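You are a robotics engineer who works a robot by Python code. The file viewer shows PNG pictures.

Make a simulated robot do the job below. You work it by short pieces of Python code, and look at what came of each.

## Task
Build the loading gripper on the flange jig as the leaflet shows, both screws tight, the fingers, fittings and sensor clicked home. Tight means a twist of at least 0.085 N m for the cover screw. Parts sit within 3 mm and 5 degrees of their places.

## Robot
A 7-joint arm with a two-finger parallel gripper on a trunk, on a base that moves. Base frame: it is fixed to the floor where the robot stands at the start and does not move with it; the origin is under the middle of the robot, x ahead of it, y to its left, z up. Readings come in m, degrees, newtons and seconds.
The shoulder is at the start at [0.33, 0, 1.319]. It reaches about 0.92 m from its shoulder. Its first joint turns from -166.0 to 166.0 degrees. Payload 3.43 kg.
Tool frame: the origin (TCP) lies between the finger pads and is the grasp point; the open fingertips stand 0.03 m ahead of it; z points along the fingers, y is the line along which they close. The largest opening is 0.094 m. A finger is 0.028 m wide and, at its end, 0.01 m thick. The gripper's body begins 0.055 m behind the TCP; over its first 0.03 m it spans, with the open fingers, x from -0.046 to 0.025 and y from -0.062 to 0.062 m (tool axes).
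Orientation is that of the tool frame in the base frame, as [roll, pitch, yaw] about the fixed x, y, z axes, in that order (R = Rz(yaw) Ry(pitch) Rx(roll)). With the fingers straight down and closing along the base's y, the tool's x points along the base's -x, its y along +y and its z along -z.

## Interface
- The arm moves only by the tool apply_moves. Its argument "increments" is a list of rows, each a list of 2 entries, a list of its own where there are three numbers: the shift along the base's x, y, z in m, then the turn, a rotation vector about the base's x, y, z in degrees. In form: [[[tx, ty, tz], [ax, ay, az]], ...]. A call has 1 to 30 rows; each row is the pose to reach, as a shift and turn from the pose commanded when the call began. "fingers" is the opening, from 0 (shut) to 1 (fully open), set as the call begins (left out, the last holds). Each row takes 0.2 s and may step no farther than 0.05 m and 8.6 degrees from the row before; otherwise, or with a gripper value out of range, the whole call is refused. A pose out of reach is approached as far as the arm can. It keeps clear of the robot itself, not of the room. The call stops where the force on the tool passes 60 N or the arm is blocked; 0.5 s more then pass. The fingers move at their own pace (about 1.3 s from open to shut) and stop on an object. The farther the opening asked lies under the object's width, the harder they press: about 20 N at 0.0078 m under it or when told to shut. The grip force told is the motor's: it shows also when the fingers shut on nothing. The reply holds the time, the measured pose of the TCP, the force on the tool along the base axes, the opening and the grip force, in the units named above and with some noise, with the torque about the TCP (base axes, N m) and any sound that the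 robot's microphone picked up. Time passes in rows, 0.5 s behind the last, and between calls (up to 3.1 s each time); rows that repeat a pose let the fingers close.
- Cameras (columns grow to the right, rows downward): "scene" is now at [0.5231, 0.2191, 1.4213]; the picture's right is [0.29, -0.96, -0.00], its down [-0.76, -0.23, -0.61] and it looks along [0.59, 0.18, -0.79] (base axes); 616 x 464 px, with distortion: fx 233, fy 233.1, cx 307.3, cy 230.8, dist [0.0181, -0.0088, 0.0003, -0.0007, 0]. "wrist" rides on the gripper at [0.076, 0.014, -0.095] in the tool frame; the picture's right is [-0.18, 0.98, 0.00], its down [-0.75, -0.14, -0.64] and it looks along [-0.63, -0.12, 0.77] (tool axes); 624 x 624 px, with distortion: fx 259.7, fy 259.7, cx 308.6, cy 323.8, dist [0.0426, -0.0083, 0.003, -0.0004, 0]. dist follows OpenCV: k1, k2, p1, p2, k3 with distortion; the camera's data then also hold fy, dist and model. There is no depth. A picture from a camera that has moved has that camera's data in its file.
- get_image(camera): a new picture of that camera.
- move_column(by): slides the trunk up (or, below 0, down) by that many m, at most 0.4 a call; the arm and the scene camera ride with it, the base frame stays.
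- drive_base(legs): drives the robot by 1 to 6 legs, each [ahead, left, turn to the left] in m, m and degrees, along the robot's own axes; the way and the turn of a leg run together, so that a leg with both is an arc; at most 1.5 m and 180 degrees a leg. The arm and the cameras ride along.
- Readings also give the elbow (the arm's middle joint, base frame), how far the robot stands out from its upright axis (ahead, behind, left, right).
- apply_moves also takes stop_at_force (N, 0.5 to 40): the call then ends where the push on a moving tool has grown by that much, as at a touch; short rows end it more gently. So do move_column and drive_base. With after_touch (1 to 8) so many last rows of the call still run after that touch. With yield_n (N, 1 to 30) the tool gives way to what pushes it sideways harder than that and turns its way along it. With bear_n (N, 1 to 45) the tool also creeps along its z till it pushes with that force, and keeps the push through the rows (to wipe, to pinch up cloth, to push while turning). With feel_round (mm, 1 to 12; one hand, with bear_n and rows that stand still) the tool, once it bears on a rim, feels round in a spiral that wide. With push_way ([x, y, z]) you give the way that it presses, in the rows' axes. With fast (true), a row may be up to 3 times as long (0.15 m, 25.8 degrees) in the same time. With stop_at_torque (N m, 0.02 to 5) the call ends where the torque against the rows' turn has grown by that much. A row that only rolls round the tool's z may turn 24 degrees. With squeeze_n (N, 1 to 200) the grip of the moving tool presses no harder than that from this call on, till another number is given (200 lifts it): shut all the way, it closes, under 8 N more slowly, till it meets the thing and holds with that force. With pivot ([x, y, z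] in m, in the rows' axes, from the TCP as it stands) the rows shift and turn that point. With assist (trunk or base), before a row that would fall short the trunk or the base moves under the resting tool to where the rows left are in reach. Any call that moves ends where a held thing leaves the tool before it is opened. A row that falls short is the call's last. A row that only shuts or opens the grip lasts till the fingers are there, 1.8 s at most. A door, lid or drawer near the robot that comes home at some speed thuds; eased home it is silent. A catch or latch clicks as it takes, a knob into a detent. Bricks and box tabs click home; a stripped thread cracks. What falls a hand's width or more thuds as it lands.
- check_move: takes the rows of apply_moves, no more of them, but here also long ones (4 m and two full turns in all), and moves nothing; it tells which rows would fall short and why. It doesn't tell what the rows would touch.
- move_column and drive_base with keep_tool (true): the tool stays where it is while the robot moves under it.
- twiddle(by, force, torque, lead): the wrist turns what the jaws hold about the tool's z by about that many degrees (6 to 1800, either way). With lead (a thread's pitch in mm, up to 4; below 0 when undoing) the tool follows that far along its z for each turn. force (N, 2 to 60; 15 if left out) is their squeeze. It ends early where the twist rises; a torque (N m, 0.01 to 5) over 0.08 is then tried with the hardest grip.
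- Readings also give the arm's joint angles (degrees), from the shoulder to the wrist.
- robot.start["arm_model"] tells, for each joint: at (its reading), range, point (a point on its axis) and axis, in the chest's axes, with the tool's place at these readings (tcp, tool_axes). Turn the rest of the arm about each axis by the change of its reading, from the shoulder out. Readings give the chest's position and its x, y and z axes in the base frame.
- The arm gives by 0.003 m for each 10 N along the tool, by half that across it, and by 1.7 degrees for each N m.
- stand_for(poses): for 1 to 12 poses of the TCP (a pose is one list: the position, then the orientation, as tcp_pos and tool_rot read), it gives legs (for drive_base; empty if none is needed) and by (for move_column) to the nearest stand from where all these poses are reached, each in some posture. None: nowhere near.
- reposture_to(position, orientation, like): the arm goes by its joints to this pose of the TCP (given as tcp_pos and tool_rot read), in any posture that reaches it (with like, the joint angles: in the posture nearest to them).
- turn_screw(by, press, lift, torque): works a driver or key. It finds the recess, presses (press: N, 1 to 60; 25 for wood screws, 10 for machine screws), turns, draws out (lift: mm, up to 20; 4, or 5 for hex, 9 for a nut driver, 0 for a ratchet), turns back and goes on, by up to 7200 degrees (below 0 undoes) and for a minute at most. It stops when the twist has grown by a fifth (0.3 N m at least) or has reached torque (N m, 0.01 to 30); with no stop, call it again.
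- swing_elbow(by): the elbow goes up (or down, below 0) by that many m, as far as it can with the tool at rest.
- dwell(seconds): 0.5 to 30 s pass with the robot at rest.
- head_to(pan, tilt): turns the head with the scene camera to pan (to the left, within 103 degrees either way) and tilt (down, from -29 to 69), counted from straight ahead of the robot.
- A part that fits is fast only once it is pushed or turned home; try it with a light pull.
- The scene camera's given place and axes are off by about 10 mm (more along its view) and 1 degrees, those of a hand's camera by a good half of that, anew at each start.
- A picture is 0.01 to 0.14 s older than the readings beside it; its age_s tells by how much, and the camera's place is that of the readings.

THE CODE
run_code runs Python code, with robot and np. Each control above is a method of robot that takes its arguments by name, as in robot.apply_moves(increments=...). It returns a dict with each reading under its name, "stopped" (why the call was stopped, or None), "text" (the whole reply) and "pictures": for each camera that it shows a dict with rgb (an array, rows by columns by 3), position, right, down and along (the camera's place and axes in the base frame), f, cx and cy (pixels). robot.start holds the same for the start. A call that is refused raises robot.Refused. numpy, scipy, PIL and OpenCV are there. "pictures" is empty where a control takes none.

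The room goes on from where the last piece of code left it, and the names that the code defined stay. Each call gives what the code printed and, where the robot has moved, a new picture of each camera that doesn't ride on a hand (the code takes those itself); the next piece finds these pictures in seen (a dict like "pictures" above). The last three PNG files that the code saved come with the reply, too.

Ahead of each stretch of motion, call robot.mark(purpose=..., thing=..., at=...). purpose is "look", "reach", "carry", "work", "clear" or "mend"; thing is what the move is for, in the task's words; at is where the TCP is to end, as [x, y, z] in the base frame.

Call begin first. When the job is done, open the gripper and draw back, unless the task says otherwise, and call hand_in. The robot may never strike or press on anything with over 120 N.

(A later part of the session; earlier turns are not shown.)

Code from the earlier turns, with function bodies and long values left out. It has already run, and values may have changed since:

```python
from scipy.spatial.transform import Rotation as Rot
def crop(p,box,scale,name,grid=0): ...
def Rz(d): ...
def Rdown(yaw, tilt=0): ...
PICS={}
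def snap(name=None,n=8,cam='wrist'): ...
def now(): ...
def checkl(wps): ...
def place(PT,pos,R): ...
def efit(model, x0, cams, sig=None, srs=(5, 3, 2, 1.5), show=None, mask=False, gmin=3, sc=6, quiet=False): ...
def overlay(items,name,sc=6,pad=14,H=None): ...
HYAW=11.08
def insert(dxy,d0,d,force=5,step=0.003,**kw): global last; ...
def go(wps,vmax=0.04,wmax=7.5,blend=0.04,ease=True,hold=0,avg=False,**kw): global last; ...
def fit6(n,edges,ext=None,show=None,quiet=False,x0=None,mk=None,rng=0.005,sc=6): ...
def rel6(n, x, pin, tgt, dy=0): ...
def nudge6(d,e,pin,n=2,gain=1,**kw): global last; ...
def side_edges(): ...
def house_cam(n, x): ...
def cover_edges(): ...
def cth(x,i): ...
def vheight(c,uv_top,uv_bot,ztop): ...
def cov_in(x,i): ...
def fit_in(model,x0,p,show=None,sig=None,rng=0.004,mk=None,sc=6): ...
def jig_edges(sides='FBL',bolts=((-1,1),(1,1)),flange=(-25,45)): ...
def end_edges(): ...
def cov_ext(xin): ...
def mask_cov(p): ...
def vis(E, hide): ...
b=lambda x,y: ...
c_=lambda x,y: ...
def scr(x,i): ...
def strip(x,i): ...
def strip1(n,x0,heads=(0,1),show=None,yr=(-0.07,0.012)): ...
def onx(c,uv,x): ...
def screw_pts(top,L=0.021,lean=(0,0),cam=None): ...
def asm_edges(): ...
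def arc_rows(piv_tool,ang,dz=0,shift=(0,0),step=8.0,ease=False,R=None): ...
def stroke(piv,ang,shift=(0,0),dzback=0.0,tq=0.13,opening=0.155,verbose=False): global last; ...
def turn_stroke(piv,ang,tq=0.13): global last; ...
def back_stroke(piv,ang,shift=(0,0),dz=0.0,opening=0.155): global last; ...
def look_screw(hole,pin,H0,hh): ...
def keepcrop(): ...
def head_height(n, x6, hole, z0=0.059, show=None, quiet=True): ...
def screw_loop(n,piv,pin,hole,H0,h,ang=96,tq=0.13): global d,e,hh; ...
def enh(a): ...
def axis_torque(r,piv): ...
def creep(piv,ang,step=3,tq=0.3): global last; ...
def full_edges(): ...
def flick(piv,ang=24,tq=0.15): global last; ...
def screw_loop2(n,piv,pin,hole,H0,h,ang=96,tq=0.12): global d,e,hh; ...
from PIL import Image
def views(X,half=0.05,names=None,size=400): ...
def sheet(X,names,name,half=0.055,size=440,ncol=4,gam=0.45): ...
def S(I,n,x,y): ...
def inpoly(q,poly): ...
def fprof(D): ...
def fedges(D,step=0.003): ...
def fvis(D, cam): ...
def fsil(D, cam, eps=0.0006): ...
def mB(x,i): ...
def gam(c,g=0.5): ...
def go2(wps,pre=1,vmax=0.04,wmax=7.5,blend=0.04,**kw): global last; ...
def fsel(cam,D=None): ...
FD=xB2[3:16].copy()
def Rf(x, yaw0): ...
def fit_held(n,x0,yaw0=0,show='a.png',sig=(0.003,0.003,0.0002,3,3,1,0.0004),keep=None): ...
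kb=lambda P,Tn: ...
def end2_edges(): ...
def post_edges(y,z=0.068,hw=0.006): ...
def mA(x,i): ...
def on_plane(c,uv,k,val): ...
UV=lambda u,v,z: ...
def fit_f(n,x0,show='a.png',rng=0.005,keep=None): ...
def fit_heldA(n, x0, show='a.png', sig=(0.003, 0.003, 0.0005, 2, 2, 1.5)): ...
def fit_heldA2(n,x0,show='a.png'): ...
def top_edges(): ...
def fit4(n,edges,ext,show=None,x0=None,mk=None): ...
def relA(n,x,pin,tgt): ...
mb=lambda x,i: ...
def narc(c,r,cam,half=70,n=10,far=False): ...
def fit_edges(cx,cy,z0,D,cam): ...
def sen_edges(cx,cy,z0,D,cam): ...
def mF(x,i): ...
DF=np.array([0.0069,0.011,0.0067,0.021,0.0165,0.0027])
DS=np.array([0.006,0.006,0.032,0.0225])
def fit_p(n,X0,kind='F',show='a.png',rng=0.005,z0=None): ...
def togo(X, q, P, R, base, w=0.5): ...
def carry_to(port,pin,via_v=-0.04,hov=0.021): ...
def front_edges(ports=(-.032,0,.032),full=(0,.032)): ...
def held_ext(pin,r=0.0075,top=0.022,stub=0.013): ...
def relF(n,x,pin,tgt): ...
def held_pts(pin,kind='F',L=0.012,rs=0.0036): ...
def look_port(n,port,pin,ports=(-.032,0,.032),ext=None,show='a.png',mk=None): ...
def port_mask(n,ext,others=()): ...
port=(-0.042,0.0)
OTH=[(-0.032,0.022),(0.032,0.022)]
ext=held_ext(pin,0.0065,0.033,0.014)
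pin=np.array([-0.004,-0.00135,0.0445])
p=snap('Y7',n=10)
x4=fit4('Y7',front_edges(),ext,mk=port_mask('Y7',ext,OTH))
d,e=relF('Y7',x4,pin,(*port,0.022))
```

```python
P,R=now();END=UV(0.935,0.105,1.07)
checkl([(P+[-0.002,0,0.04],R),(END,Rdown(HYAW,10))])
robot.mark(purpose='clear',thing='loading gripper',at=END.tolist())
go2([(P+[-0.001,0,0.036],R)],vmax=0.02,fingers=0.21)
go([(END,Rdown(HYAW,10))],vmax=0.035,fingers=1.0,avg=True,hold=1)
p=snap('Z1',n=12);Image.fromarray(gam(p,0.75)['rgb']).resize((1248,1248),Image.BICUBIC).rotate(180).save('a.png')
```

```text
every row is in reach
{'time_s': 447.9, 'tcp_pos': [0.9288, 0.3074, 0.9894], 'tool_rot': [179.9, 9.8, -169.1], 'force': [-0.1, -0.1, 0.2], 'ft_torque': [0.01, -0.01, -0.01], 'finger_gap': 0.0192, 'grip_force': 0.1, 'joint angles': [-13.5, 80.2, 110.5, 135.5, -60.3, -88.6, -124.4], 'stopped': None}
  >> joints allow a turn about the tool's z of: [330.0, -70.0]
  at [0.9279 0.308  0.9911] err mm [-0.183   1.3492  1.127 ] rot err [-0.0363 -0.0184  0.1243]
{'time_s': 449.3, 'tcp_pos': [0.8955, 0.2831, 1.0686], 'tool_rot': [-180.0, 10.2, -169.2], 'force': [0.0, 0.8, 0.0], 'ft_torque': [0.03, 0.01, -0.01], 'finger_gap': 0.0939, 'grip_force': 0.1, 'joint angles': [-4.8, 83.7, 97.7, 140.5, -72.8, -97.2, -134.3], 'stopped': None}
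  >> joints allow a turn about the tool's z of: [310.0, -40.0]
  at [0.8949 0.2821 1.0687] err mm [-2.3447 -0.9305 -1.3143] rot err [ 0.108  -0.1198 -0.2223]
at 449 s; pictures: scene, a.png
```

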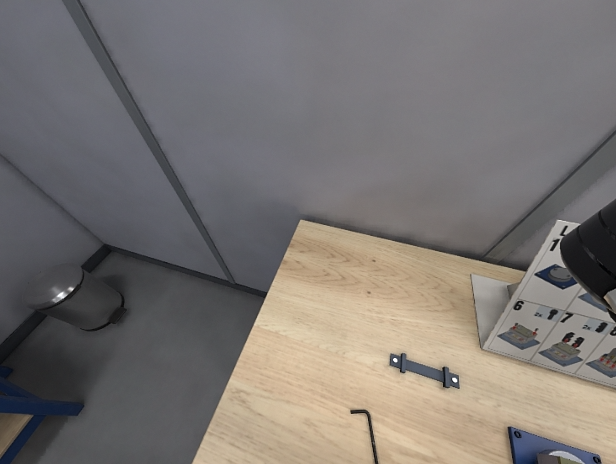

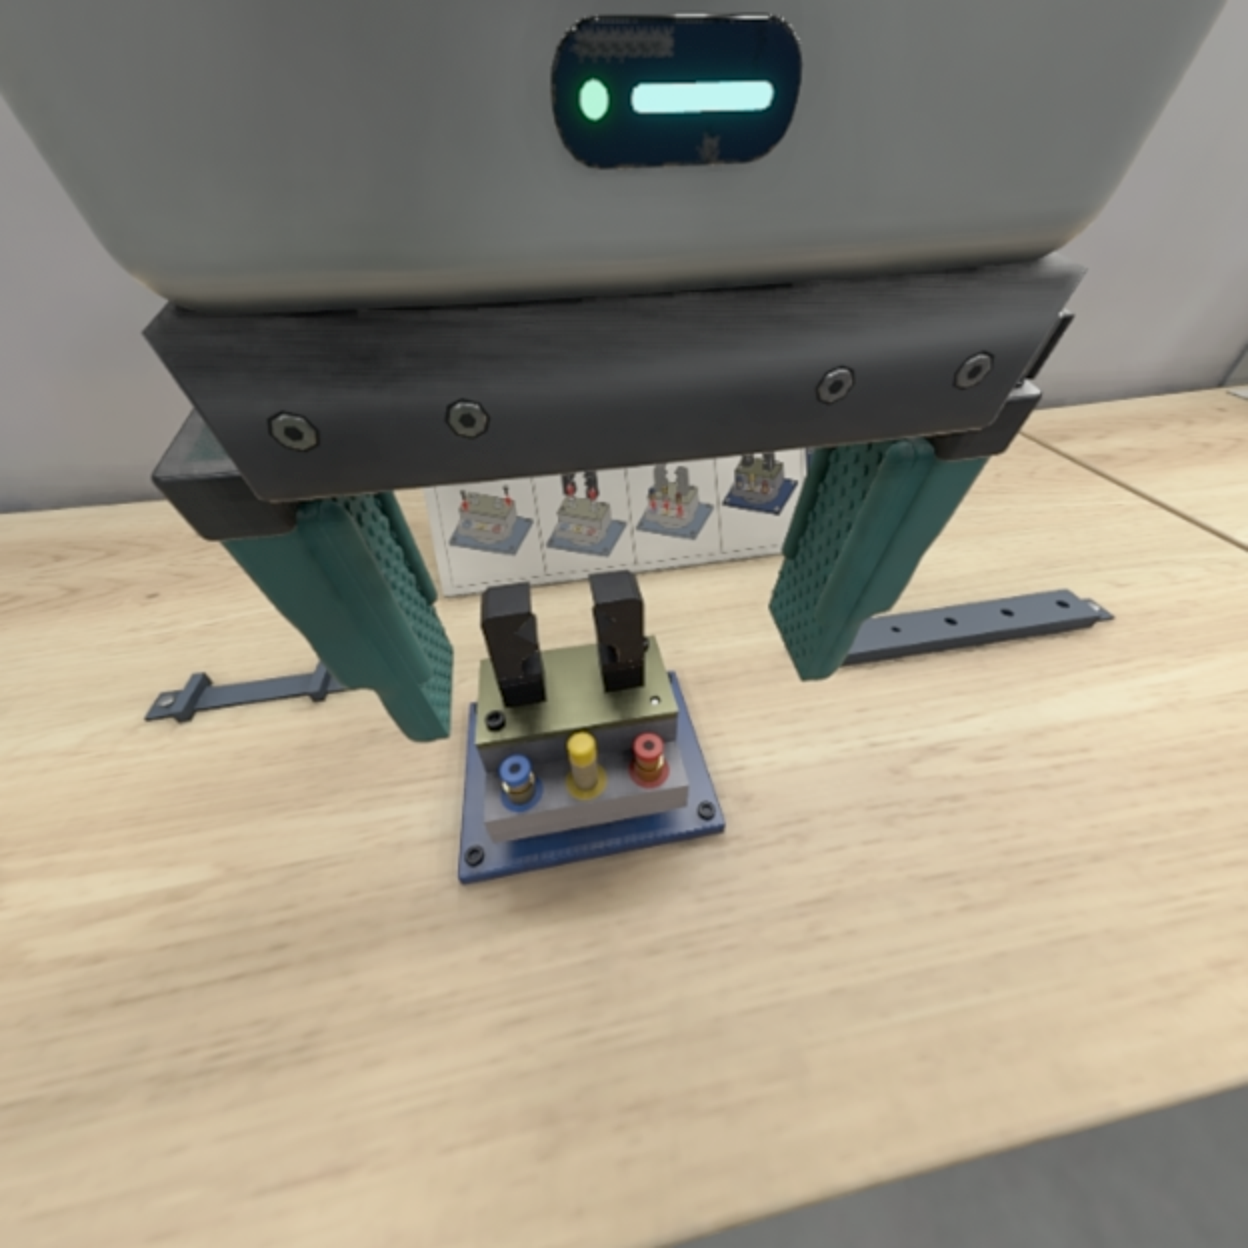

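```python
OT=[(-0.032,0.022),(0.032,0.022),(0,0.033)]
x4=fit4('Z1',front_edges(),None,mk=port_mask('Z1',None,OT));hc=house_cam('Z1',x4);cam=hc['position'];items=[]
for nm,y,kind in(('red',-0.032,'F'),('sensor',0,'S'),('blue',0.032,'F')):
    m=(lambda x,i: fit_edges(-0.042,x[0],x[1],DF,cam)) if kind=='F' else (lambda x,i: sen_edges(-0.042,x[0],x[1],DS,cam))
    x=efit(m,[y,0.022],[hc],srs=(2,1.5),quiet=True);print(nm,'off y, z mm',(x-[y,0.022])*1e3);items.append(m(x,0)[0])
for nm,y,yw in(('left finger',0.026,-90),('right finger',-0.026,90)):
    ok=fsil(FD,Rz(-yw)@(cam-[0,y,0.0485]));P_,T_=fedges(FD)
    m=lambda x,i: place((P_[ok],T_[ok]),(0,x[0],x[1]),Rot.from_rotvec([x[3],0,0],degrees=True).as_matrix()@Rz(x[2]))
    x=efit(m,[y,0.0485,yw,0],[hc],srs=(2,1.5),quiet=True);print(nm,'y %.1f foot z %.1f yaw %.1f lean %.1f'%(x[0]*1e3,x[1]*1e3,x[2],x[3]));items.append(m(x,0)[0])
overlay([(gam(hc,0.55),np.vstack(items))],'a.png',9,pad=20)
Image.fromarray(gam(PICS['Z1'],0.55)['rgb']).crop((255,175,405,345)).resize((1050,1190),Image.LANCZOS).rotate(180).save('b.png')
```

```text
fit [ 0.9814  0.3143 10.9661  0.8898] sd [0.0001 0.0001 0.0898 0.0002] n 154 med px 0.18
red off y, z mm [0.1077 0.0504]
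sensor off y, z mm [0.0401 0.3181]
blue off y, z mm [0.0407 0.4242]
left finger y 25.4 foot z 49.3 yaw -87.3 lean -0.2
right finger y -26.1 foot z 49.1 yaw 88.4 lean -0.0
at 449 s; pictures: a.png, b.png
```

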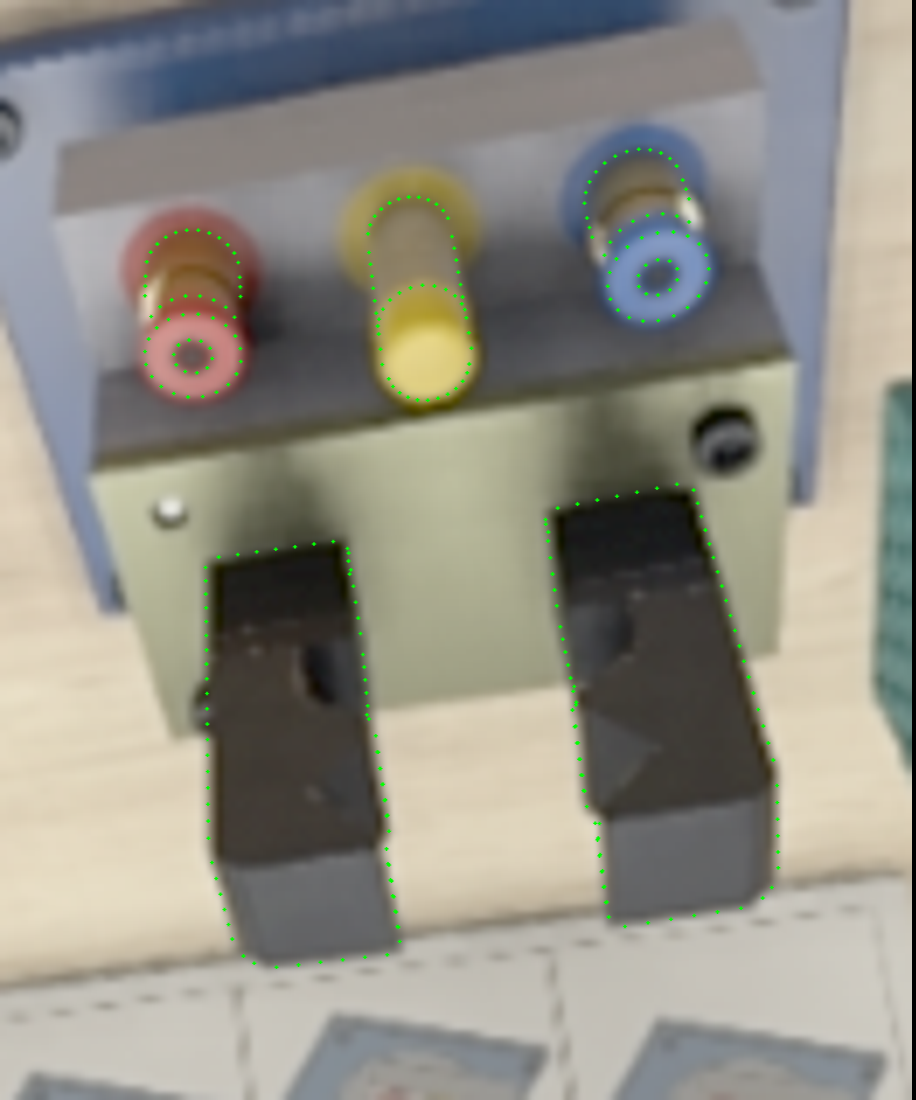

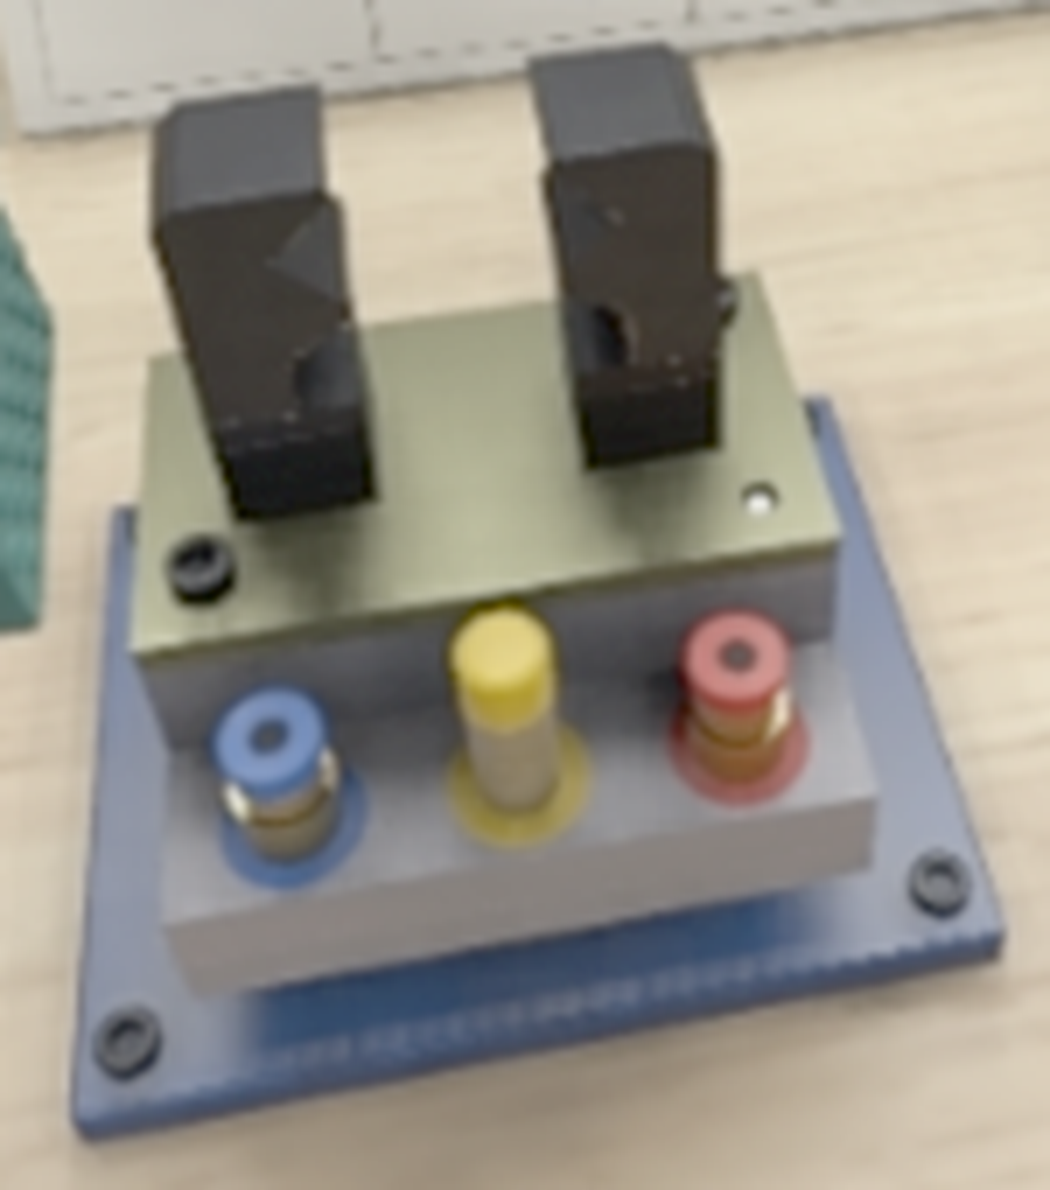

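Request:
hand_in()

```text
Handed in.
```

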